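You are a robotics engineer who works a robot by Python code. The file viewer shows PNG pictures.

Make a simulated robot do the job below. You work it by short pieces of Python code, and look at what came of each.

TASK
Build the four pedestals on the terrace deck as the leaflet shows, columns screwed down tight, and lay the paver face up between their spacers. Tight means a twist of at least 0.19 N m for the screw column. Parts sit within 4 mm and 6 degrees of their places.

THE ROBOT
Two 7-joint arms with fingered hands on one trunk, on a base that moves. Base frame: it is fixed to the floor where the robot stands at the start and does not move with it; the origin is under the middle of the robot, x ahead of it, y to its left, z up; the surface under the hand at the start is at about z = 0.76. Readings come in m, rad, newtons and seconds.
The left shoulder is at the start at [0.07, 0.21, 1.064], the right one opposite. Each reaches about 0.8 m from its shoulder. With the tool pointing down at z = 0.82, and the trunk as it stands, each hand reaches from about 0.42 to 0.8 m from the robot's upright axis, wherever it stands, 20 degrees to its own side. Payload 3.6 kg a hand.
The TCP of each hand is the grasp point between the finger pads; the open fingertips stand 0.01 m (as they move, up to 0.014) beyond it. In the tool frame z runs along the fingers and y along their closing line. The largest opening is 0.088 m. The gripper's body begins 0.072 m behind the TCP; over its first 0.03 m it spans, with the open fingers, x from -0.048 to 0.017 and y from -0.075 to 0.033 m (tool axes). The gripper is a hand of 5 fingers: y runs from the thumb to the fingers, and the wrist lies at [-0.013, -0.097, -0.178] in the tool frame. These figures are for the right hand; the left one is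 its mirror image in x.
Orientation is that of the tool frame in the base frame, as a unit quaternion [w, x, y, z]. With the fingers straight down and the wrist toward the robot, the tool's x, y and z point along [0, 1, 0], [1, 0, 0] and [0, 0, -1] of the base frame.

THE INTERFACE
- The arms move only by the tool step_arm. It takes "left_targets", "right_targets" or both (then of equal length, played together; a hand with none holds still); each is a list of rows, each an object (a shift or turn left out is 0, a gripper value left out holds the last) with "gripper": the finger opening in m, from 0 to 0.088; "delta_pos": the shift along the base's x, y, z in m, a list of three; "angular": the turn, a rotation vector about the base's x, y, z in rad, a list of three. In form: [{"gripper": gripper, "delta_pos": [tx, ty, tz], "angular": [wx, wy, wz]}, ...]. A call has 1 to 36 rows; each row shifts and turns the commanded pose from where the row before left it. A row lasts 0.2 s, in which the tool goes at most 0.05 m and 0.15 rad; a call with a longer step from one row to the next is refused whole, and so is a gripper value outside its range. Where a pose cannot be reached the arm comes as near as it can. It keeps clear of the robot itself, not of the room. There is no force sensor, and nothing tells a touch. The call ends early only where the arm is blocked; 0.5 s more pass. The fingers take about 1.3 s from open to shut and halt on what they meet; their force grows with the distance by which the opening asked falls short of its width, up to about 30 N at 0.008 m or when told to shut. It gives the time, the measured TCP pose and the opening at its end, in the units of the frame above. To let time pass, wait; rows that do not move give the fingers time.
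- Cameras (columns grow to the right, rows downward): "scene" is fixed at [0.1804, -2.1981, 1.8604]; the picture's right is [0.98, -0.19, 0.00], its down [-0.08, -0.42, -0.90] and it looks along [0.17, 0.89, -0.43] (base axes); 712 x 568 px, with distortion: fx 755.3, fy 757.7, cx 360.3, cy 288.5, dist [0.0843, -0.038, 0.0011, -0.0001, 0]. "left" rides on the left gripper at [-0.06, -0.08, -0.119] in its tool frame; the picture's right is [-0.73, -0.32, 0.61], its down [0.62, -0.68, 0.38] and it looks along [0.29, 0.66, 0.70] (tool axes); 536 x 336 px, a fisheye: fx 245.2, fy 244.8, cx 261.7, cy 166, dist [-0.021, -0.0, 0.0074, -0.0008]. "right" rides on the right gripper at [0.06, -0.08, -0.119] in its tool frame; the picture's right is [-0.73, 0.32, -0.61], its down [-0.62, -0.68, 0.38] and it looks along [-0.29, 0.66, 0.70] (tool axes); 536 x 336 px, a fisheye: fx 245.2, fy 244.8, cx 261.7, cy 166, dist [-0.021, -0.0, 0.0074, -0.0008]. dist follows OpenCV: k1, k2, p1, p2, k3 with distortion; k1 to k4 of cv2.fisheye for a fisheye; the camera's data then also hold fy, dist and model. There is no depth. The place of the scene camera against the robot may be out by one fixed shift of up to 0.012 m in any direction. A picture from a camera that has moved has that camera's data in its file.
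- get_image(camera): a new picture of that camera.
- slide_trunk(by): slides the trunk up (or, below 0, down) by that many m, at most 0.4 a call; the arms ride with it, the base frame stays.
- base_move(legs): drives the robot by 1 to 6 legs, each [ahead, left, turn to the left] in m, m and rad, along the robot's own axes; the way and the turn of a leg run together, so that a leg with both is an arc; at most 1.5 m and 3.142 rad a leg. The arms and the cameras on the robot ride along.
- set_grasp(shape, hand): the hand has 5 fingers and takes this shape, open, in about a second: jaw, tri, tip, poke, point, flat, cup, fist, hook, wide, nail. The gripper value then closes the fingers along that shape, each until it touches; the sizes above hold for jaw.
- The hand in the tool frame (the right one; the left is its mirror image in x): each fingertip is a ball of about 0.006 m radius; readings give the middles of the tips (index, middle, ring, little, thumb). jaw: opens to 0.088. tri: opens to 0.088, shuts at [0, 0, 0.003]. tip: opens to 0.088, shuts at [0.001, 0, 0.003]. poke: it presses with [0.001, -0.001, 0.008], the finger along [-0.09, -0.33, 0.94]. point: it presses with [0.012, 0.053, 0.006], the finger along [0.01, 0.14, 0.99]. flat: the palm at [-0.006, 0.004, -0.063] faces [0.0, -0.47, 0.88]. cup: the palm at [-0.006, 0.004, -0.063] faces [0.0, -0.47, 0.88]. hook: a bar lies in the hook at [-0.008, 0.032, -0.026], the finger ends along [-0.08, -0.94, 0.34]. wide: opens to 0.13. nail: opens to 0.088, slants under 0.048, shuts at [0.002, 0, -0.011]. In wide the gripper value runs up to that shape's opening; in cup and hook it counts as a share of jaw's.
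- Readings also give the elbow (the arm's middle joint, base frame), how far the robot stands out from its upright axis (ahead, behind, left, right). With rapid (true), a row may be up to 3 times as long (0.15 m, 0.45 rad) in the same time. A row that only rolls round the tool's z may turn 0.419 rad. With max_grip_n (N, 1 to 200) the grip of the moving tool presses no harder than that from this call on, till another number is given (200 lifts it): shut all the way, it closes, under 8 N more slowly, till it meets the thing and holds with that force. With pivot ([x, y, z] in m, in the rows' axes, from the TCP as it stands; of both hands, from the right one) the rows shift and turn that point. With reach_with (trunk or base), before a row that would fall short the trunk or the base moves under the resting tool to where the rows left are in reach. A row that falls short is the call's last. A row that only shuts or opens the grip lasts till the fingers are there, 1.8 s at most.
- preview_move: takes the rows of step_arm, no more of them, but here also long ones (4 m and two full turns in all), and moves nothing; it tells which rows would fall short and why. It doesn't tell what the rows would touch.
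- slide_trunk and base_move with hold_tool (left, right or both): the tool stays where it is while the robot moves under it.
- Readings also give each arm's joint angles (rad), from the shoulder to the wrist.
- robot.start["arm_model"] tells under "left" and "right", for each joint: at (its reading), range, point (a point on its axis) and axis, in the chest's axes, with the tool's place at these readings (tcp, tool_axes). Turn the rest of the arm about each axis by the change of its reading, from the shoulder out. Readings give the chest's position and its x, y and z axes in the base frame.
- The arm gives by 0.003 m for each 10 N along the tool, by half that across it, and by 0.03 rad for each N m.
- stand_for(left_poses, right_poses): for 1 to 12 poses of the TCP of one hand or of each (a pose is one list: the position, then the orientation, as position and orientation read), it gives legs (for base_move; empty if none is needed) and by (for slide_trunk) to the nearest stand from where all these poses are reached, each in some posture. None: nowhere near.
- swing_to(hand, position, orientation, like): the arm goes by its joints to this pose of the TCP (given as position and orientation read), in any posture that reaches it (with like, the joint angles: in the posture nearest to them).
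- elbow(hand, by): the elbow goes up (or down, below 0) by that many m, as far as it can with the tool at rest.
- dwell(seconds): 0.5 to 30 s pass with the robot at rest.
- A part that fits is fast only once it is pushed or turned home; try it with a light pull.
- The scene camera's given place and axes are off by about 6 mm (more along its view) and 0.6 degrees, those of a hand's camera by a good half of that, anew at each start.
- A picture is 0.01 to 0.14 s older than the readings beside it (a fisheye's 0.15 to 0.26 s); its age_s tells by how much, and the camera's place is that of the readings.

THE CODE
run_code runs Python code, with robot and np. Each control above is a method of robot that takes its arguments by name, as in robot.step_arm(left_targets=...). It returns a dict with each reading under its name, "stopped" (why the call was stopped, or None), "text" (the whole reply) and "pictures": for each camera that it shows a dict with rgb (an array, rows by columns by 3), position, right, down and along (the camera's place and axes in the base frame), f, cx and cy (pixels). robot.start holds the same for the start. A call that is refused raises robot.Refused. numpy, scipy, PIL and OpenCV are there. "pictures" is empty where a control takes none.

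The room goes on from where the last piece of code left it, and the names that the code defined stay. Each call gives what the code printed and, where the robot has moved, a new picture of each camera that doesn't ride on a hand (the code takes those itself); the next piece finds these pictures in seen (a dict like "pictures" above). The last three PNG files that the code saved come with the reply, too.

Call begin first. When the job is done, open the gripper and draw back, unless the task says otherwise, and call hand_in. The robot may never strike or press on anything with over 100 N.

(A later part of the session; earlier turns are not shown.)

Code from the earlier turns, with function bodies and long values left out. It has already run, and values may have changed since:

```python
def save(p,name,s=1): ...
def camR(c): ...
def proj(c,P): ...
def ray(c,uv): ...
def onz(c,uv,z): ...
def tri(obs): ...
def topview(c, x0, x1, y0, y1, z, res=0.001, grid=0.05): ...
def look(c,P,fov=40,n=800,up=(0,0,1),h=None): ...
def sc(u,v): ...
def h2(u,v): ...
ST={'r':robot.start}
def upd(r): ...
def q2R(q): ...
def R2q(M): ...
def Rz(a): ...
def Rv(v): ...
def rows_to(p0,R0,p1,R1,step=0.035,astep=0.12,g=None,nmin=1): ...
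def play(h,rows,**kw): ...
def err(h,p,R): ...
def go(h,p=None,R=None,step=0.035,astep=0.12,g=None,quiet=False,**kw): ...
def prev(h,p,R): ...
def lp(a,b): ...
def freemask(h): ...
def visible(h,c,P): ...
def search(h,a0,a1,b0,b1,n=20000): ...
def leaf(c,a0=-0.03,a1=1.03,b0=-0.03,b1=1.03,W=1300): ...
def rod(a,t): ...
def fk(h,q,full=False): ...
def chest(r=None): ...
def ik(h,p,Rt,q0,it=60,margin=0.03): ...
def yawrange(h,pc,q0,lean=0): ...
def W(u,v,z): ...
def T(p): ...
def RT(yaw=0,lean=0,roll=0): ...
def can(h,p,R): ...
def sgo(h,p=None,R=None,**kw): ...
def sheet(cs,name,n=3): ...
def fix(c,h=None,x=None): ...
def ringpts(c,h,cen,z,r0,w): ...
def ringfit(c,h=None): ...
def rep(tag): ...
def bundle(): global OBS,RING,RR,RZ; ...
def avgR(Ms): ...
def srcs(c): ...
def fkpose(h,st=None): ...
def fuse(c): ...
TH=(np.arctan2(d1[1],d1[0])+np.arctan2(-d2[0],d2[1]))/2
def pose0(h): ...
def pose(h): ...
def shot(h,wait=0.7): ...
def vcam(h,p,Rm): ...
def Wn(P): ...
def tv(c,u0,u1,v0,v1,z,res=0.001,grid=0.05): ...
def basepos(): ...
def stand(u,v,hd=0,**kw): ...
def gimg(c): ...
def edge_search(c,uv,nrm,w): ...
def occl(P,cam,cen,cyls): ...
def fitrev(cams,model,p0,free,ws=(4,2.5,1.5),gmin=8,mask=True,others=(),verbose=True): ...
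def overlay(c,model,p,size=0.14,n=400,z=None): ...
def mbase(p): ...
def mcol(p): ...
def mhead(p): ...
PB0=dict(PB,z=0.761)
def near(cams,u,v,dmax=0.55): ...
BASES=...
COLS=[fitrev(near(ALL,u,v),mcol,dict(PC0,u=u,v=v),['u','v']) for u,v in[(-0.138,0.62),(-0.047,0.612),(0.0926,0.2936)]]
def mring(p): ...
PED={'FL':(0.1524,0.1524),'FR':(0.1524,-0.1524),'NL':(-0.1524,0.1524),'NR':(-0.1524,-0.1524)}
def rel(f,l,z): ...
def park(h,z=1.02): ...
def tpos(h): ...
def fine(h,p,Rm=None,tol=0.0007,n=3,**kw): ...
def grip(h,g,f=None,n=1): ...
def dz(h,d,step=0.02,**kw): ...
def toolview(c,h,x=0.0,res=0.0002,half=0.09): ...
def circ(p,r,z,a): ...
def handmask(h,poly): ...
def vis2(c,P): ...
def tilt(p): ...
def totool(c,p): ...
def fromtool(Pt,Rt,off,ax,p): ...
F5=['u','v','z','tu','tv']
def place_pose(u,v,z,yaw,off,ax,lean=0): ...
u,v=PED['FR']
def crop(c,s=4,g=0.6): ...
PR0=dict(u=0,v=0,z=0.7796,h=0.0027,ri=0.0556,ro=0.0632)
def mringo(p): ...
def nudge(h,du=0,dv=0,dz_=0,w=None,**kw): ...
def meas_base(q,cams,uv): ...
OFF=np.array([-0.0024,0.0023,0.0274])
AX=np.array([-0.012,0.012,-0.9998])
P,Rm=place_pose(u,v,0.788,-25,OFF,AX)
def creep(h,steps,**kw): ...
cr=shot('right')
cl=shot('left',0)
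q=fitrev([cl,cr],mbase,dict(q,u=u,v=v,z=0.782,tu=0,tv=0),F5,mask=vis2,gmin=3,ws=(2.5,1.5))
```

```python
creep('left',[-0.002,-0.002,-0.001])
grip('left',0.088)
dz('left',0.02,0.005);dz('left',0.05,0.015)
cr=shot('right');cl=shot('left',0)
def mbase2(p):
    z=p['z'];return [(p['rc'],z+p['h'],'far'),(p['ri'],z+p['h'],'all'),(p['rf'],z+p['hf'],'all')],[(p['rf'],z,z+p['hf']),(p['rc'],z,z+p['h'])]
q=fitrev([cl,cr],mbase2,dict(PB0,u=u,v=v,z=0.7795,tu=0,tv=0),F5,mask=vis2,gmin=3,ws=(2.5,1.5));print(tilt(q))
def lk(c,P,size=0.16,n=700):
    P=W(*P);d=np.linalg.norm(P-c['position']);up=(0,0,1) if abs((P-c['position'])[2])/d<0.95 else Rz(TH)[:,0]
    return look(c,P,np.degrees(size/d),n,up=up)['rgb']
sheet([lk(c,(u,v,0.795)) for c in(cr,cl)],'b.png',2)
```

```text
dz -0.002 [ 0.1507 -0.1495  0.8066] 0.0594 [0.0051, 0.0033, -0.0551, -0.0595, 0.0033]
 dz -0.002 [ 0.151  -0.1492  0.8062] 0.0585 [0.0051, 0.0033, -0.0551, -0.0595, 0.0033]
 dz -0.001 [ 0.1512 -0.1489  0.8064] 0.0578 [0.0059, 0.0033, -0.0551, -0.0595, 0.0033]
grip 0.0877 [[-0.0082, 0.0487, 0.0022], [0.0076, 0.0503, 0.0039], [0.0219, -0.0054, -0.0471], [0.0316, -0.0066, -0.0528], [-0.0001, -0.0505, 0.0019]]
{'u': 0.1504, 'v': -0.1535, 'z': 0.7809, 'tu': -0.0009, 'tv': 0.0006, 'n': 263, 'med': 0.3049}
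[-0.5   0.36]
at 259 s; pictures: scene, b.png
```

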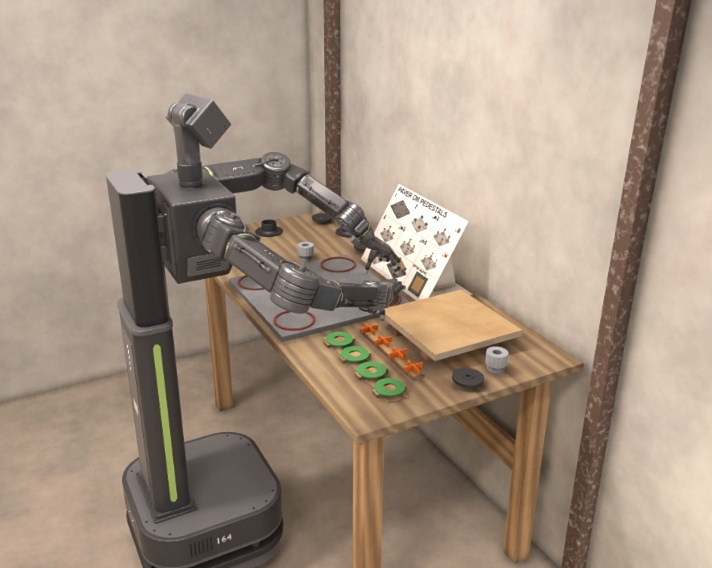

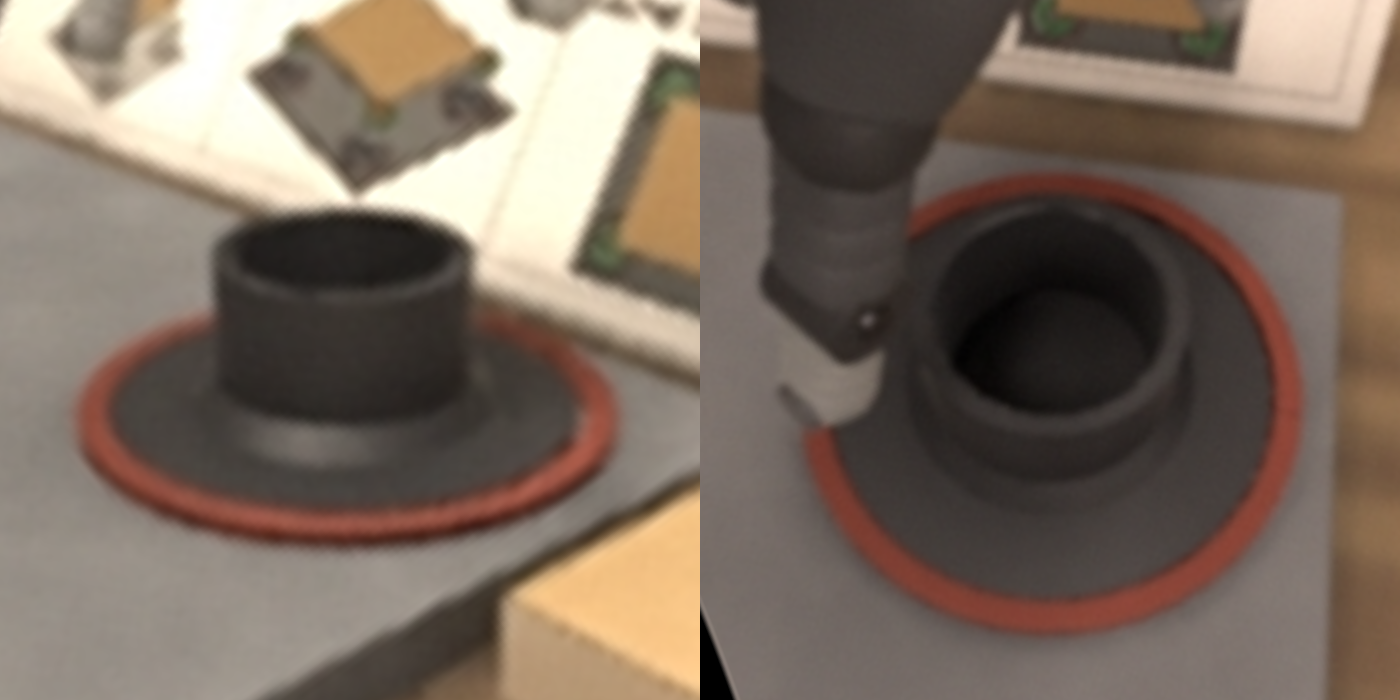

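```python
def up(h,z=0.95):
    d=z-tpos(h)[2]
    if d>0.002: dz(h,d,0.025)
def pick(h,part,model,zg,yaw,force,wmin,wmax,zclear=0.035,gmin=4,lift=0.04,lean=0,opening=0.088):
    Rm=RT(yaw,lean)
    if not sgo(h,W(part['u'],part['v'],zg+0.085),Rm): return None
    c=shot(h);p=fitrev([c],model,part,['u','v'],mask=vis2,gmin=gmin,ws=(5,3,2,1.5))
    if np.hypot(p['u']-part['u'],p['v']-part['v'])>0.005 or p['med']>0.4: print('part not where expected');save(overlay(c,model,p,n=700),'a.png');return None
    P=W(p['u'],p['v'],zg+zclear)
    if not can(h,W(p['u'],p['v'],zg),Rm)[0]: print('grasp out of reach');return None
    go(h,P,Rm,step=0.012,quiet=True);fine(h,P,Rm,tol=0.001,n=2)
    P=W(p['u'],p['v'],zg);go(h,P,Rm,step=0.004,quiet=True);fine(h,P,Rm,tol=0.001,n=2)
    c=shot(h);p2=fitrev([c],model,p,['u','v'],mask=vis2,gmin=gmin,ws=(4,2.5,1.5))
    if np.hypot(p2['u']-p['u'],p2['v']-p['v'])>0.003 or p2['med']>0.5: print('part moved?');save(overlay(c,model,p2,n=700),'a.png');return None
    grip(h,0.0,force);w=ST['r'][h+'_grip_width']
    if not wmin<w<wmax: print('bad width');save(shot(h),'a.png',2);return None
    c=shot(h,0.5);p3=fitrev([c],model,p2,['u','v'],mask=vis2,gmin=gmin,ws=(5,3,2,1.5));o0,a0=totool(c,p3)
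    dz(h,lift,0.006);c=shot(h)
    q=fitrev([c],model,fromtool(c['P'],c['Rm'],o0,a0,p3),['u','v','tu','tv'],mask=vis2,gmin=gmin,ws=(4,2.5,1.5));o,a=totool(c,q)
    print('in hand',o0,o,a,'tilt',tilt(q),'w',ST['r'][h+'_grip_width'])
    return dict(h=h,model=model,q=q,off=o,ax=a,c=c,gmin=gmin)
def refit(H,c,free=('u','v','tu','tv'),ws=(3,2,1.5)):
    q=fitrev([c],H['model'],fromtool(c['P'],c['Rm'],H['off'],H['ax'],H['q']),list(free),mask=vis2,gmin=H['gmin'],ws=ws);o,a=totool(c,q)
    print('refit',o,a,'tilt',tilt(q));return q,o,a
up('left',0.97);sgo('right',W(0.0,-0.42,1.0),RT(10,10));park('right')
sgo('left',rel(0.55,0.15,0.97),RT(-10))
stand(-0.46,0.25);stand(-0.32,0.25)
H=pick('left',BASES[3],mbase,0.788,-10,12,0.054,0.064)
if H: save(overlay(H['c'],mbase,H['q'],0.16,700),'a.png')
```

```text
right at [ 0.6201 -0.3919  0.9996] err mm [0.6 4.3 0.4] deg [ 0.1 -0.   0.1] grip 0.0876 t 262.2
right at [ 0.6321 -0.4212  1.0193] err mm [-0.7  1.3  0.7] deg [-0.2  0.1 -0.1] grip 0.0876 t 263.2
left at [0.563  0.0923 0.9705] err mm [ 1.8 -0.3 -0.5] deg [0.2 0.3 0.1] grip 0.0877 t 265.1
base [-0.461  0.246  0.01 ]
base [-0.317  0.249 -0.333]
left at [0.6972 0.5473 0.8735] err mm [ 2.1  0.1 -0.5] deg [ 0.  -0.1 -0.2] grip 0.0877 t 271.0
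{'u': 0.3535, 'v': 0.4473, 'n': 145, 'med': 0.135}
fine left [0.3534 0.4468 0.8235] [ 0.   0.5 -0.5] [0.04 0.12 0.14]
fine left [0.3548 0.4468 0.7875] [-1.4  0.2  0.5] [-0.    0.02  0.2 ]
{'u': 0.3537, 'v': 0.4474, 'n': 60, 'med': 0.2574}
grip 0.0585 [[-0.007, 0.04, 0.0049], [0.0086, 0.0347, 0.003], [0.0211, -0.0044, -0.0545], [0.0316, -0.0052, -0.0588], [-0.0017, -0.0304, 0.0026]]
{'u': 0.3575, 'v': 0.4456, 'n': 75, 'med': 0.2784}
{'u': 0.3595, 'v': 0.4475, 'tu': -0.001, 'tv': 0.0004, 'n': 75, 'med': 0.1397}
in hand [-0.0012  0.0031  0.0264] [-0.001   0.0039  0.0264] [ 0.0028 -0.01   -0.9999] tilt [-0.56  0.23] w 0.0557
at 286 s; pictures: scene, a.png
```

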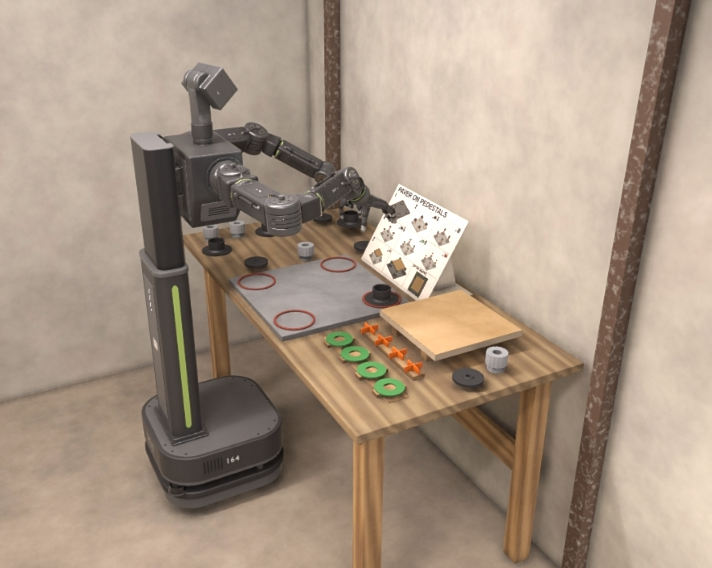

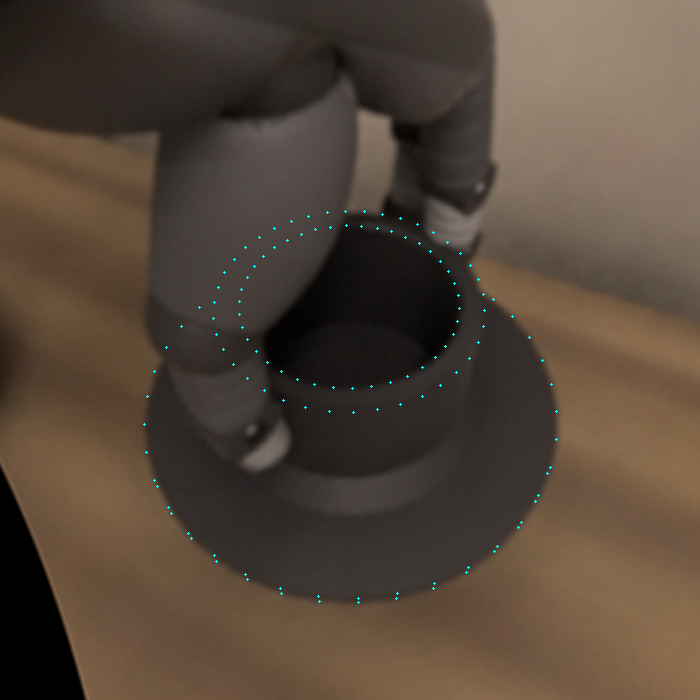

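```python
def place_base(H,name,yaw):
    h=H['h'];u,v=PED[name]
    P,Rm=place_pose(u,v,0.87,yaw,H['off'],H['ax'])
    if not sgo(h,P,Rm): return False
    P,Rm=place_pose(u,v,0.81,yaw,H['off'],H['ax'])
    if not sgo(h,P,Rm,step=0.012): return False
    c=shot(h);q,o,a=refit(H,c)
    if np.linalg.norm(o-H['off'])>0.004: print('slipped?');save(overlay(c,mbase,q,0.16,700),'a.png');return False
    H['off']=(H['off']+o)/2;H['ax']=(H['ax']+a)/2
    P,Rm=place_pose(u,v,0.788,yaw,H['off'],H['ax']);go(h,P,Rm,step=0.004,quiet=True);fine(h,P,Rm)
    for i in range(3):
        c=shot(h);q=fromtool(c['P'],c['Rm'],H['off'],H['ax'],H['q']);d=meas_base(q,[c],(u,v))[0]
        if np.linalg.norm(d)<0.0008:break
        if np.linalg.norm(d)>0.004: print('far off');save(overlay(c,mbase,q,0.16,700),'a.png');return False
        nudge(h,-0.8*d[0],-0.8*d[1],0)
    rem=tpos(h)[2]-H['off'][2]-0.779
    creep(h,[-rem/3,-rem/3,-rem/3,-0.002])
    c1=shot(h);zb=tpos(h)[2]-H['off'][2];print('base z',zb)
    if zb>0.7805: print('sits high');save(lk(c1,(u,v,0.795)),'a.png');return False
    nudge(h,0,0,0.001);grip(h,0.088)
    dz(h,0.024,0.004);dz(h,0.05,0.015)
    c=shot(h);q=fitrev([c],mbase2,dict(PB0,u=u,v=v,z=0.7795),['u','v'],mask=vis2,gmin=3,ws=(2.5,1.5))
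    sheet([lk(c_,(u,v,0.795)) for c_ in(c1,c)],'b.png',2);return True
up('left',0.92);sgo('left',W(0.2,0.42,0.92))
stand(-0.45,0.02)
place_base(H,'FL',-10)
```

```text
left at [0.5596 0.4765 0.9182] err mm [ 0.6 -2.8  1.8] deg [0.  0.1 0. ] grip 0.0556 t 288.9
base [-0.451  0.022  0.412]
left at [0.5922 0.203  0.8977] err mm [-1.2  1.6 -1.2] deg [ 0.1  0.  -0.1] grip 0.0554 t 292.1
left at [0.59   0.2047 0.836 ] err mm [ 1.1 -0.1  0.5] deg [-0.3  0.   0.3] grip 0.0554 t 294.0
{'u': 0.1515, 'v': 0.1522, 'tu': 0.0009, 'tv': 0.0002, 'n': 71, 'med': 0.1588}
refit [-0.0022  0.0038  0.0264] [ 0.0123  0.0008 -0.9999] tilt [0.49 0.14]
fine left [0.1489 0.1551 0.8152] [ 0.3 -0.7 -0.7] [0.07 0.14 0.06]
left base [-0.0007  0.0004] ring [ 0.0007 -0.0001] 69 42
left base [ 0.0011 -0.0007] ring [0.001  0.0003] 69 43
left base [ 0.0004 -0.0004] ring [-0.0001  0.0001] 69 40
 dz -0.0028430265590948154 [0.1504 0.1543 0.8112] 0.0557 [0.0039, 0.003, -0.0545, -0.0586, 0.0021]
 dz -0.0028430265590948154 [0.1503 0.1548 0.8082] 0.0557 [0.0039, 0.003, -0.0545, -0.0586, 0.0021]
 dz -0.0028430265590948154 [0.1507 0.154  0.8061] 0.0589 [0.0049, 0.003, -0.0545, -0.0586, 0.0031]
 dz -0.002 [0.1506 0.1542 0.8056] 0.0589 [0.0049, 0.003, -0.0545, -0.0586, 0.0033]
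base z 0.7791832696602423
grip 0.082 [[-0.0067, 0.0485, 0.0029], [0.0084, 0.0501, 0.0028], [0.0208, -0.0061, -0.0462], [0.0301, -0.0065, -0.0521], [-0.0001, -0.0498, 0.0009]]
{'u': 0.1512, 'v': 0.1523, 'n': 136, 'med': 0.2063}
at 319 s; pictures: scene, b.png
```

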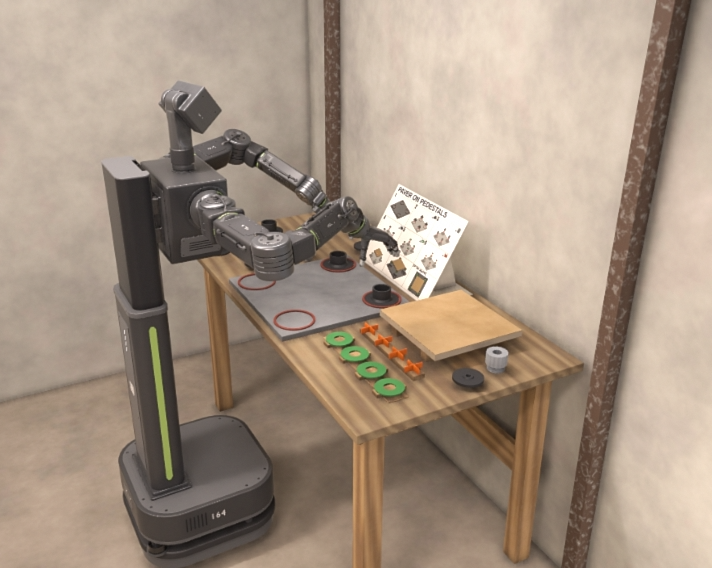

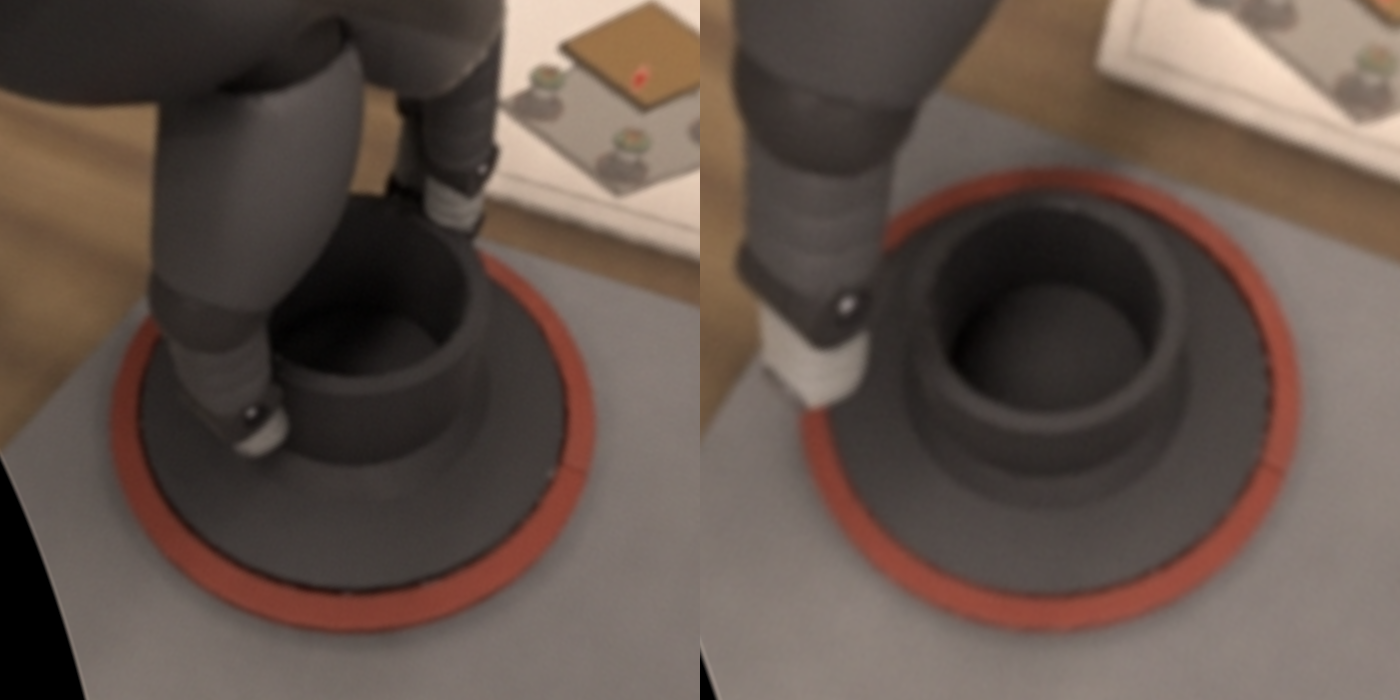

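```python
up('left',0.95)
stand(-0.53,0.32)
H=pick('left',BASES[1],mbase,0.788,0,12,0.054,0.064)
if H:
    save(overlay(H['c'],mbase,H['q'],0.16,700),'a.png')
    up('left',0.93);sgo('left',rel(0.56,0.12,0.93),RT(-10))
    stand(-0.70,-0.22)
    place_base(H,'NR',-15)
```

```text
base [-0.527  0.314  0.87 ]
left at [0.3902 0.6068 0.8738] err mm [-1.8 -1.3 -0.8] deg [0.  0.1 0.1] grip 0.082 t 326.1
{'u': 0.0753, 'v': 0.5963, 'n': 146, 'med': 0.1367}
fine left [0.0755 0.5981 0.8237] [ 0.3 -1.8 -0.7] [-0.02  0.08  0.  ]
fine left [0.0754 0.5959 0.7897] [-0.2  0.4 -1.7] [-0.    0.11  0.01]
{'u': 0.0748, 'v': 0.5961, 'n': 58, 'med': 0.2182}
grip 0.0568 [[-0.0071, 0.0408, 0.0057], [0.007, 0.0369, 0.0022], [0.0206, -0.006, -0.0529], [0.0304, -0.0068, -0.0583], [-0.0011, -0.0286, 0.0013]]
{'u': 0.079, 'v': 0.5961, 'n': 76, 'med': 0.2575}
{'u': 0.0805, 'v': 0.5976, 'tu': 0.0004, 'tv': -0.0001, 'n': 74, 'med': 0.176}
in hand [0.0002 0.0041 0.0277] [-0.      0.0048  0.0277] [ 0.0035 -0.0036 -1.    ] tilt [ 0.24 -0.06] w 0.0556
left at [0.3913 0.442  0.9287] err mm [1.  2.5 1.3] deg [-0.1  0.1  0.1] grip 0.0556 t 345.8
base [-0.71  -0.214  0.068]
left at [ 0.3898 -0.1793  0.8945] err mm [0.7 1.1 3.2] deg [ 0.1 -0.1 -0.1] grip 0.057 t 350.5
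left at [ 0.3911 -0.1765  0.842 ] err mm [-0.7 -1.7 -4.3] deg [ 0.1 -0.  -0. ] grip 0.057 t 352.0
{'u': -0.1518, 'v': -0.1498, 'tu': -0.0002, 'tv': -0.0008, 'n': 75, 'med': 0.2873}
refit [0.0004 0.0048 0.0277] [-0.0068 -0.005  -1.    ] tilt [-0.11 -0.45]
fine left [-0.1571 -0.1517  0.8161] [ 0.   0.4 -0.4] [-0.26  0.02 -0.07]
left base [-0.0008 -0.0012] ring [-0.001   0.0003] 67 41
left base [-0.0012  0.0007] ring [-0.0011  0.001 ] 67 36
 dz -0.003042688683547327 [-0.1574 -0.15    0.8136] 0.057 [0.0052, 0.0034, -0.0553, -0.059, 0.0027]
 dz -0.003042688683547327 [-0.1577 -0.1496  0.8098] 0.057 [0.0059, 0.0034, -0.0553, -0.059, 0.0027]
 dz -0.003042688683547327 [-0.158  -0.1505  0.8082] 0.0573 [0.0059, 0.0034, -0.0553, -0.059, 0.0027]
 dz -0.002 [-0.1574 -0.1501  0.8069] 0.0572 [0.0059, 0.0027, -0.0553, -0.059, 0.0027]
base z 0.779246967555894
grip 0.0806 [[-0.0074, 0.0485, 0.0021], [0.007, 0.0511, 0.0038], [0.0202, -0.0058, -0.0453], [0.0302, -0.0077, -0.0526], [0.0, -0.0498, 0.0011]]
{'u': -0.153, 'v': -0.152, 'n': 139, 'med': 0.2892}
at 373 s; pictures: scene, a.png, b.png
```

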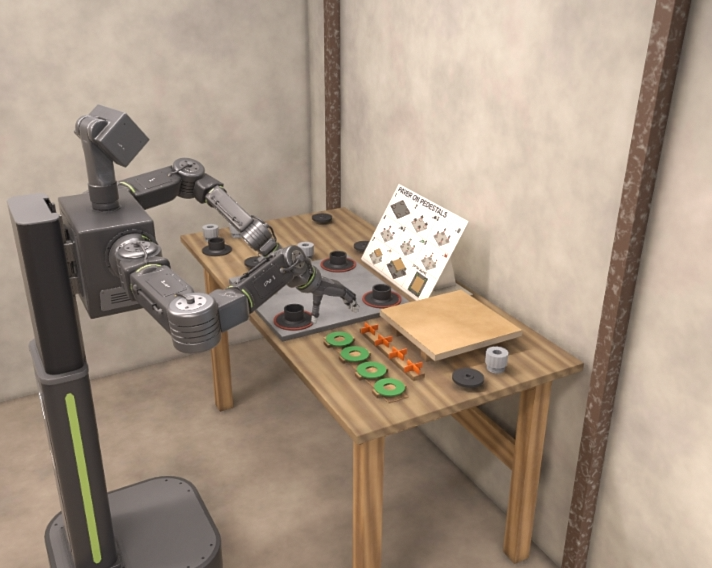

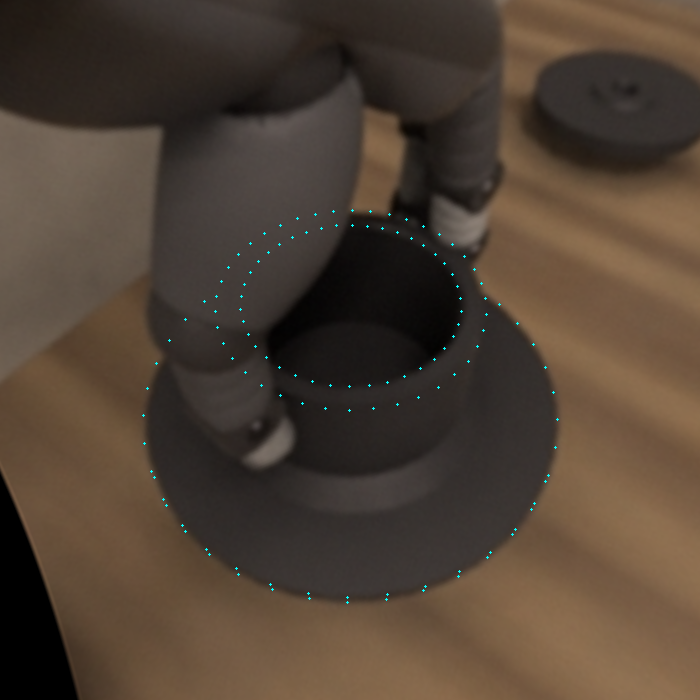

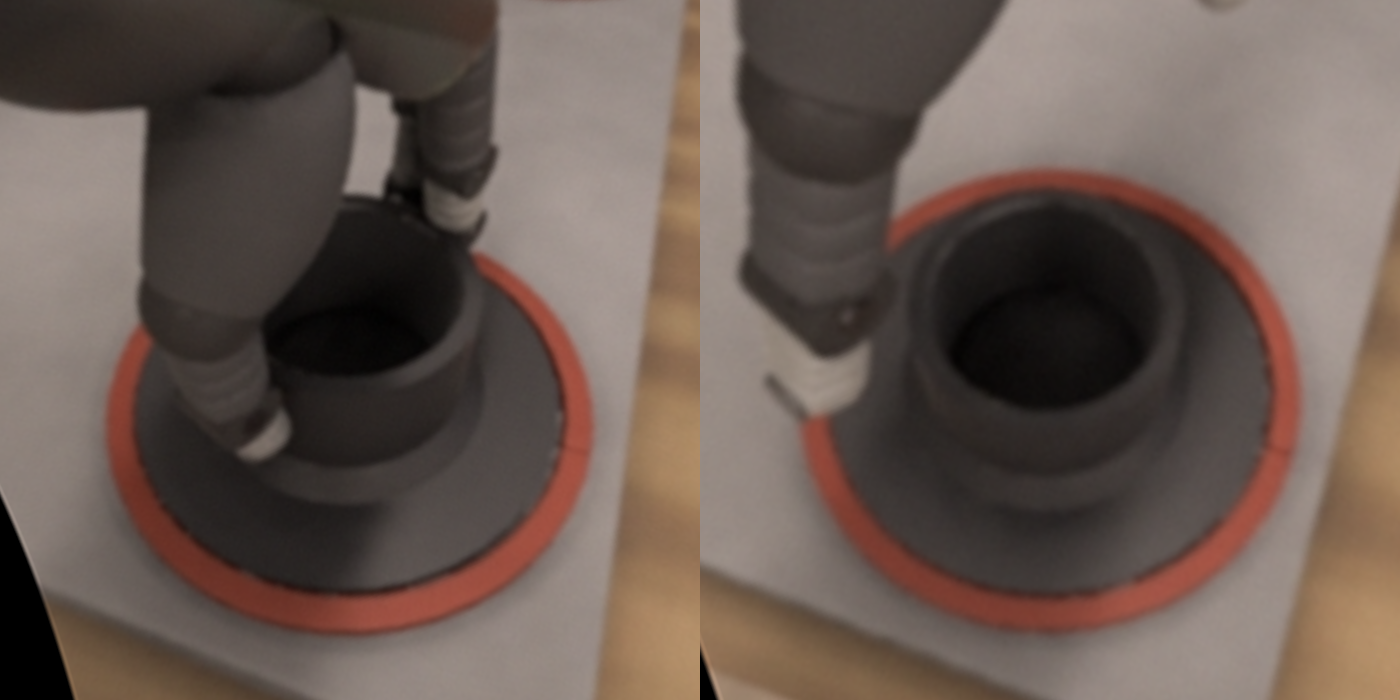

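```python
up('left',0.95)
stand(-0.73,0.30)
H=pick('left',dict(PB0,u=-0.1676,v=0.5102),mbase,0.788,-10,12,0.054,0.064)
if H:
    save(overlay(H['c'],mbase,H['q'],0.16,700),'a.png')
    up('left',0.93);sgo('left',rel(0.56,0.12,0.93),RT(-10))
    stand(-0.71,0.03)
    place_base(H,'NL',-10)
```

```text
base [-0.725  0.292 -1.078]
left at [0.1805 0.4498 0.8753] err mm [ 1.9  0.  -2.3] deg [0.1 0.1 0.4] grip 0.0806 t 380.8
{'u': -0.1674, 'v': 0.5108, 'n': 143, 'med': 0.1481}
fine left [-0.1668  0.5111  0.8224] [-0.4 -0.5  0.6] [ 0.2  -0.06 -0.11]
fine left [-0.168   0.511   0.7877] [ 0.6 -0.   0.3] [-0.29  0.22 -0.16]
{'u': -0.1686, 'v': 0.5103, 'n': 57, 'med': 0.2634}
grip 0.0517 [[-0.0065, 0.0326, 0.0031], [0.0077, 0.0323, 0.0028], [0.0208, -0.0061, -0.051], [0.0298, -0.0065, -0.0565], [0.0002, -0.0331, 0.0019]]
bad width
at 395 s; pictures: scene, a.png
```

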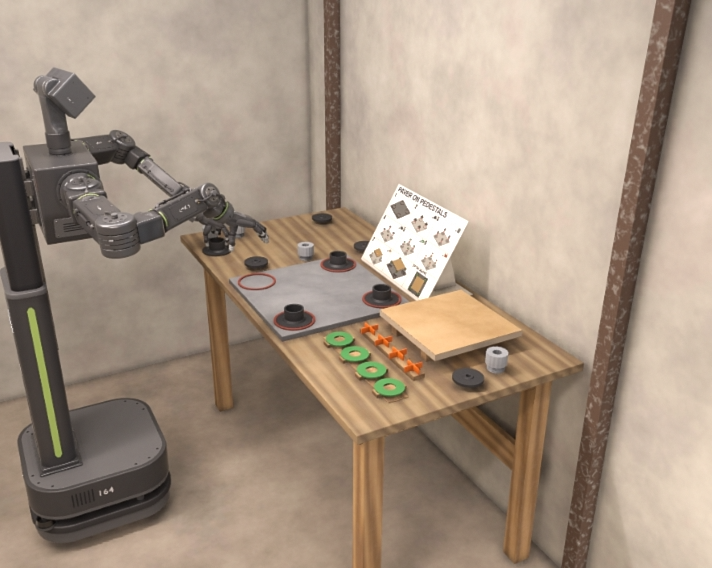

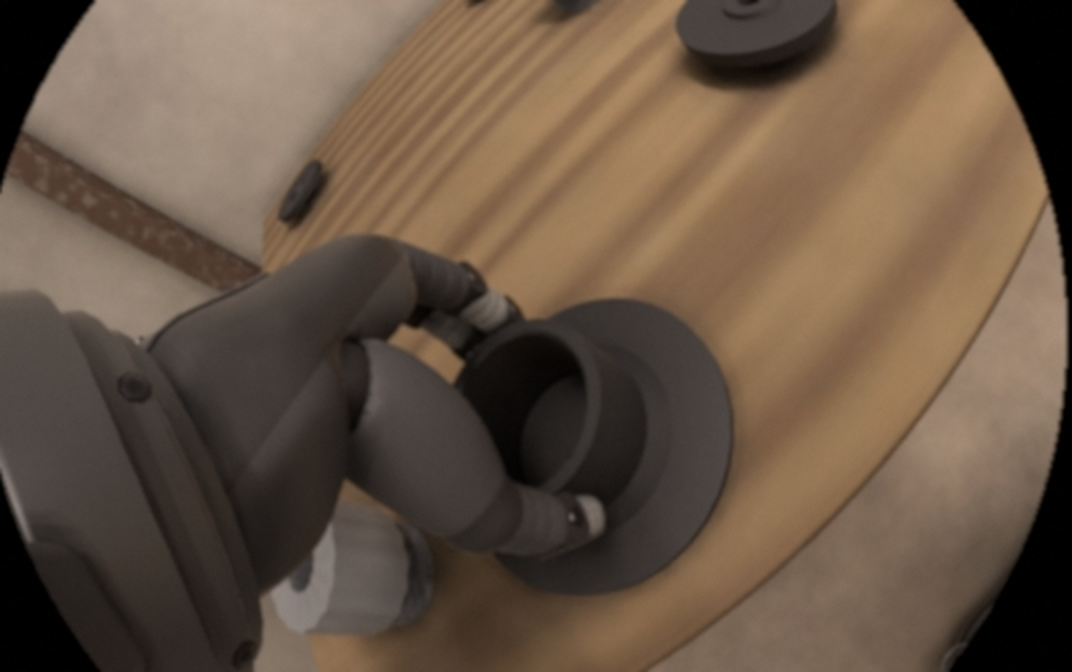

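```python
def finish_pick(h,p2,model,gmin=4,lift=0.04):
    c=shot(h,0.5);p3=fitrev([c],model,p2,['u','v'],mask=vis2,gmin=gmin,ws=(5,3,2,1.5));o0,a0=totool(c,p3)
    dz(h,lift,0.006);c=shot(h)
    q=fitrev([c],model,fromtool(c['P'],c['Rm'],o0,a0,p3),['u','v','tu','tv'],mask=vis2,gmin=gmin,ws=(4,2.5,1.5));o,a=totool(c,q)
    print('in hand',o0,o,a,'tilt',tilt(q),'w',ST['r'][h+'_grip_width'])
    return dict(h=h,model=model,q=q,off=o,ax=a,c=c,gmin=gmin)
H=finish_pick('left',dict(PB0,u=-0.1676,v=0.5102),mbase)
save(overlay(H['c'],mbase,H['q'],0.16,700),'a.png')
if H['q']['med']<0.35:
    up('left',0.93);sgo('left',rel(0.56,0.12,0.93),RT(-10))
    stand(-0.71,0.03)
    place_base(H,'NL',-10)
```

```text
{'u': -0.1676, 'v': 0.5098, 'n': 78, 'med': 0.2109}
{'u': -0.1671, 'v': 0.5108, 'tu': -0.001, 'tv': -0.0025, 'n': 81, 'med': 0.1362}
in hand [-0.0009  0.0006  0.0266] [-0.0002  0.0004  0.0266] [-0.0232 -0.0027 -0.9997] tilt [-0.58 -1.45] w 0.0517
left at [0.2173 0.3481 0.9314] err mm [ 2.4 -0.8 -1.4] deg [ 0.2 -0.1  0.3] grip 0.0517 t 401.3
base [-0.706  0.037  0.24 ]
left at [0.3021 0.1138 0.8971] err mm [ 1.5 -0.  -0.5] deg [-0.1  0.  -0.3] grip 0.0517 t 404.4
left at [0.304  0.1139 0.8346] err mm [-0.5 -0.2  2.1] deg [-0.1 -0.   0.4] grip 0.0517 t 406.2
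{'u': -0.1514, 'v': 0.1528, 'tu': 0.0001, 'tv': -0.0004, 'n': 76, 'med': 0.3571}
refit [-0.0005  0.0007  0.0266] [-0.0246 -0.0013 -0.9997] tilt [ 0.06 -0.24]
fine left [-0.1522  0.1541  0.8153] [-0.3 -0.8 -0.7] [-0.18 -0.03 -0.08]
left base [0.0006 0.0008] ring [-0.0002  0.0017] 76 35
left base [-0.0011  0.0012] ring [-0.0008  0.0016] 77 41
 dz -0.003539418410768399 [-0.1529  0.1532  0.8124] 0.052 [0.0034, 0.0034, -0.055, -0.0585, 0.0031]
 dz -0.003539418410768399 [-0.153   0.1532  0.8087] 0.0501 [0.003, 0.0034, -0.055, -0.0585, 0.0025]
 dz -0.003539418410768399 [-0.1526  0.1542  0.8055] 0.0501 [0.003, 0.0035, -0.055, -0.0585, 0.0017]
 dz -0.002 [-0.1523  0.1545  0.805 ] 0.0509 [0.004, 0.0026, -0.055, -0.0585, 0.0018]
base z 0.7783229470848192
grip 0.0827 [[-0.0066, 0.0491, 0.0018], [0.0077, 0.0504, 0.0043], [0.0207, -0.0061, -0.0456], [0.0295, -0.0065, -0.0519], [-0.0001, -0.0497, 0.0006]]
{'u': -0.1535, 'v': 0.1513, 'n': 131, 'med': 0.2208}
at 425 s; pictures: scene, a.png, b.png
```

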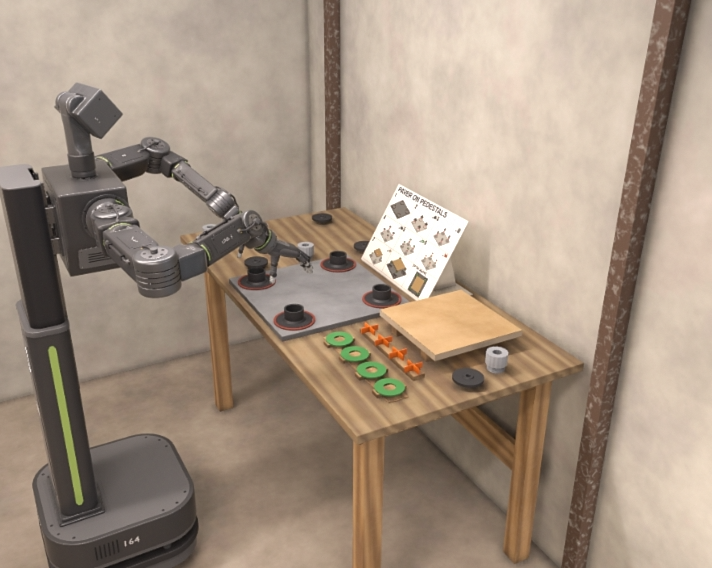

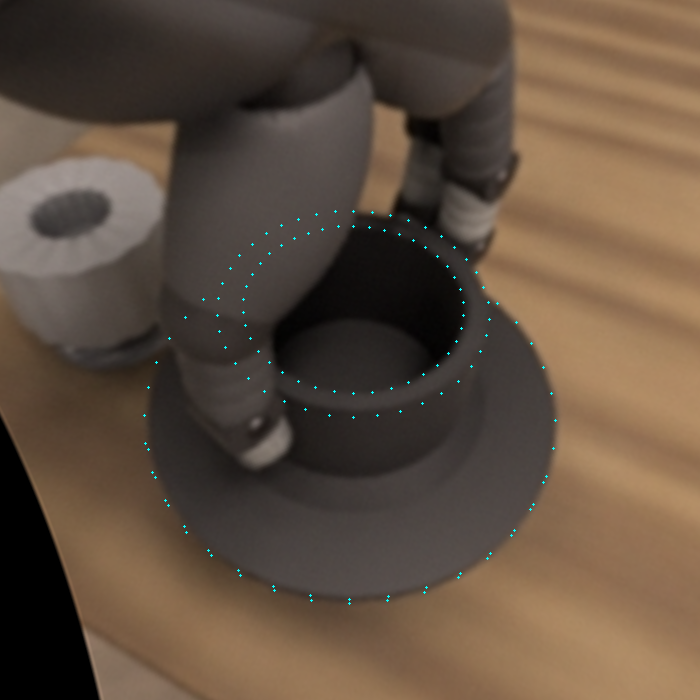

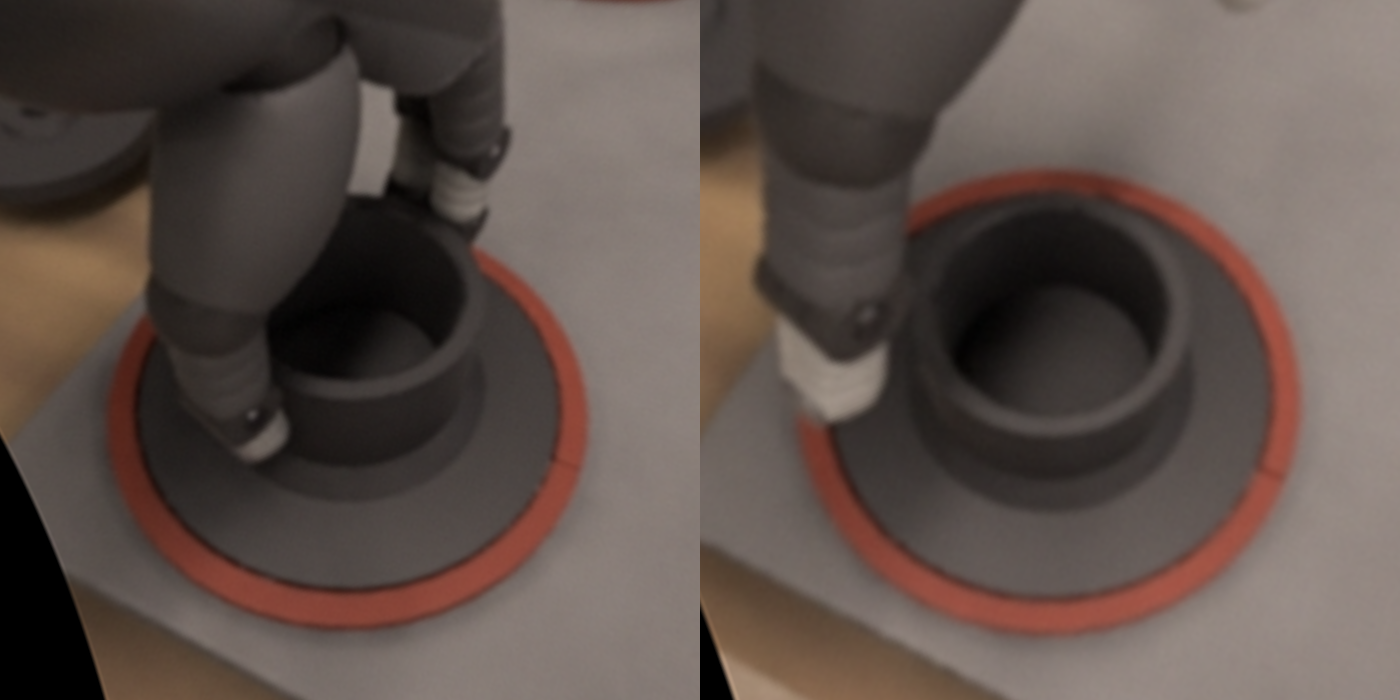

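```python
def pick(h,part,model,zg,yaw,force,wmin,wmax,zclear=0.035,gmin=4,lift=0.04,lean=0,yo=0.0):
    Rm=RT(yaw,lean);sh=-Rm@np.array([0,yo,0])
    if not sgo(h,W(part['u'],part['v'],zg+0.085),Rm): return None
    c=shot(h);p=fitrev([c],model,part,['u','v'],mask=vis2,gmin=gmin,ws=(5,3,2,1.5))
    if np.hypot(p['u']-part['u'],p['v']-part['v'])>0.005 or p['med']>0.45: print('part not where expected');save(overlay(c,model,p,n=700),'a.png');return None
    P=W(p['u'],p['v'],zg+zclear)+sh
    if not can(h,W(p['u'],p['v'],zg),Rm)[0]: print('grasp out of reach');return None
    go(h,P,Rm,step=0.012,quiet=True);fine(h,P,Rm,tol=0.001,n=2)
    P=W(p['u'],p['v'],zg)+sh;go(h,P,Rm,step=0.004,quiet=True);fine(h,P,Rm,tol=0.001,n=2)
    c=shot(h);p2=fitrev([c],model,p,['u','v'],mask=vis2,gmin=gmin,ws=(4,2.5,1.5));ST['p2']=p2
    if np.hypot(p2['u']-p['u'],p2['v']-p['v'])>0.003 or p2['med']>0.6: print('part moved?');save(overlay(c,model,p2,n=700),'a.png');return None
    grip(h,0.0,force);w=ST['r'][h+'_grip_width']
    if not wmin<w<wmax: print('bad width');save(shot(h),'a.png',2);return None
    return finish_pick(h,p2,model,gmin,lift)
BP={'FR':(0.1507,-0.1532),'FL':(0.1512,0.1523),'NR':(-0.153,-0.152),'NL':(-0.1535,0.1513)}
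up('left',0.95)
stand(-0.52,0.12)
H=pick('left',COLS[2],mcol,0.800,0,12,0.048,0.064,yo=0.002)
if H: save(overlay(H['c'],mcol,H['q'],0.12,700),'a.png')
```

```text
base [-0.524  0.121 -0.391]
left at [0.4965 0.3191 0.8843] err mm [-0.9  1.9  0.7] deg [0. 0. 0.] grip 0.0827 t 429.7
{'u': 0.0922, 'v': 0.2934, 'n': 127, 'med': 0.3211}
fine left [0.09   0.2928 0.836 ] [ 0.   0.6 -1. ] [-0.14 -0.08 -0.07]
fine left [0.0893 0.2941 0.7995] [ 1.  -0.4  0.5] [ 0.5   0.25 -0.11]
{'u': 0.0912, 'v': 0.2928, 'n': 74, 'med': 0.3426}
grip 0.0496 [[-0.008, 0.0326, 0.0028], [0.0071, 0.0329, 0.0028], [0.021, -0.0069, -0.0515], [0.0301, -0.0069, -0.0568], [0.0002, -0.0301, 0.0025]]
{'u': 0.0908, 'v': 0.2928, 'n': 79, 'med': 0.2895}
{'u': 0.0916, 'v': 0.2919, 'tu': -0.0004, 'tv': -0.0019, 'n': 80, 'med': 0.1841}
in hand [-0.0005  0.001   0.0368] [0.0002 0.0014 0.0368] [-0.0271 -0.0024 -0.9996] tilt [-0.22 -1.06] w 0.05
at 446 s; pictures: scene, a.png
```

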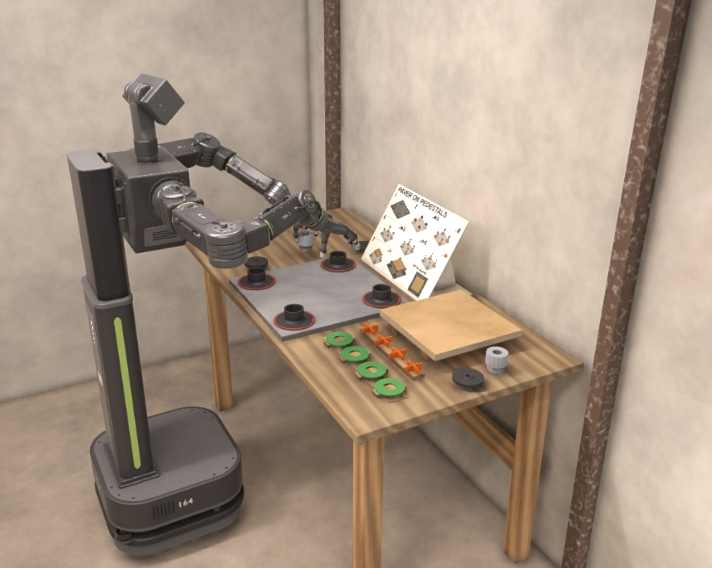

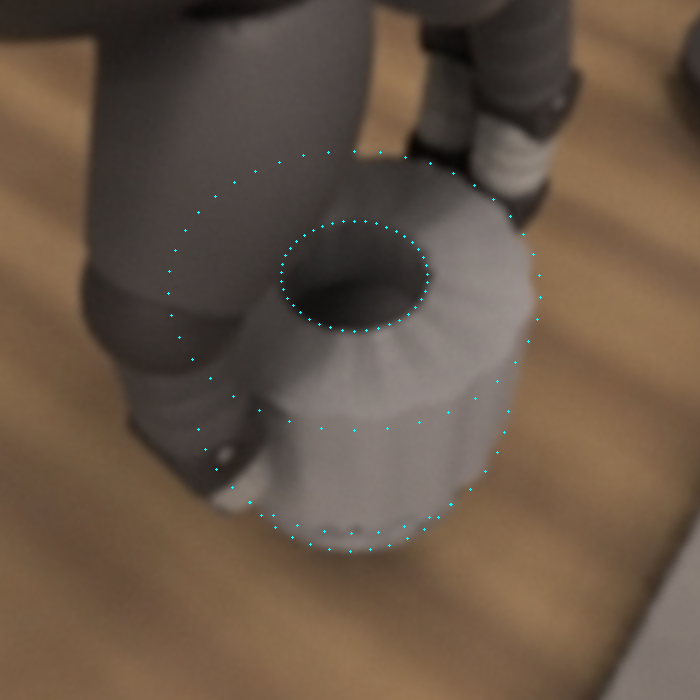

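```python
up('left',0.93)
stand(-0.69,0.03)
u,v=BP['NL']
P,Rm=place_pose(u,v,0.88,20,H['off'],H['ax']);sgo('left',P,Rm)
P,Rm=place_pose(u,v,0.83,20,H['off'],H['ax']);sgo('left',P,Rm,step=0.008);fine('left',P,Rm)
sgo('right',W(-0.07,-0.03,0.93),RT(50,30));sgo('right',W(-0.07,-0.02,0.85),RT(50,30),step=0.015)
cr=shot('right');cl=shot('left',0)
q,o,a=refit(H,cl)
q2=fitrev([cl,cr],mcol,q,F5,mask=vis2,gmin=4,ws=(3,2,1.5));print(tilt(q2),totool(cl,q2))
bq=fitrev([cl,cr],mbase2,dict(PB0,u=u,v=v,z=0.7795),['u','v','z'],mask=vis2,gmin=3,ws=(2.5,1.5),others=[((q['u'],q['v']),mcol(q)[1])])
sheet([overlay(cr,mcol,q2,0.13,700,z=0.835),overlay(cl,mcol,q2,0.13,700,z=0.835),lk(cr,(u,v,0.83),0.13),overlay(cr,mbase2,bq,0.13,700,z=0.83)],'b.png',2)
print(ST['r']['text'])
```

```text
base [-0.682  0.028  0.354]
left at [0.3019 0.1102 0.9138] err mm [-0.2  1.2  3. ] deg [-0.1  0.2 -0.2] grip 0.0495 t 450.6
left at [0.3009 0.1122 0.8691] err mm [ 0.9 -0.8 -2.3] deg [-0.1  0.1 -0. ] grip 0.051 t 452.4
fine left [-0.1557  0.1515  0.8668] [ 0.6  0.3 -0.1] [-0.14 -0.06  0.05]
right at [ 0.4359 -0.0376  0.9304] err mm [ 1.3  1.2 -0.4] deg [ 0.2 -0.2  0. ] grip 0.0876 t 458.7
right at [ 0.4353 -0.0238  0.8514] err mm [-1.  -3.1 -1.4] deg [-0.1  0.2 -0.1] grip 0.0876 t 460.6
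{'u': -0.1549, 'v': 0.1506, 'tu': -0.0, 'tv': 0.0017, 'n': 75, 'med': 0.2159}
refit [-0.0004  0.0008  0.0368] [-0.0084  0.004  -1.    ] tilt [-0.01  0.95]
{'u': -0.1547, 'v': 0.1505, 'z': 0.8315, 'tu': -0.0001, 'tv': 0.0017, 'n': 184, 'med': 0.3822}
[-0.06  0.98] (array([-0.0005,  0.001 ,  0.0369]), array([-0.0077,  0.0032, -1.    ]))
{'u': -0.1529, 'v': 0.1509, 'z': 0.781, 'n': 164, 'med': 0.3265}
clock: 461.3
left_position: [0.3013, 0.1114, 0.8682]
left_orientation: [0.011, 0.443, 0.896, -0.007]
left_grip_width: 0.0499
left_shape: tri
left_fingertips: [[-0.0081, 0.0341, 0.0028], [0.0074, 0.033, 0.0036], [0.0207, -0.0037, -0.0546], [0.0299, -0.0043, -0.06], [-0.0015, -0.0315, 0.0031]]
left_joint angles: [1.698, 0.546, -2.117, 1.911, 0.827, -1.239, 1.986]
left_elbow: [0.0589, 0.2742, 1.1874]
right_position: [0.4359, -0.0232, 0.8515]
right_orientation: [0.052, 0.188, 0.947, 0.257]
right_grip_width: 0.0876
right_shape: jaw
right_fingertips: [[0.0053, 0.0497, 0.0019], [-0.0089, 0.0497, 0.0031], [-0.0239, 0.0508, -0.0002], [-0.0355, 0.0475, -0.0166], [0.0001, -0.0499, 0.0013]]
right_joint angles: [1.258, 0.644, -1.77, 1.438, 0.918, 0.014, 0.431]
right_elbow: [0.2484, -0.4246, 1.0759]
trunk travel left (down, up): [-0.7, 0.24]
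robot x, y, heading: [-0.1638, -0.1644, 0.312]
stands out: [0.673, 0.267, 0.421, 0.444]
chest position: [-0.1643, -0.1635, 1.1645]
chest axes: [[0.9534, 0.3016, -0.0019], [-0.3016, 0.9534, 0.0001], [0.0019, 0.0005, 1.0]]
at 461 s; pictures: scene, b.png
```

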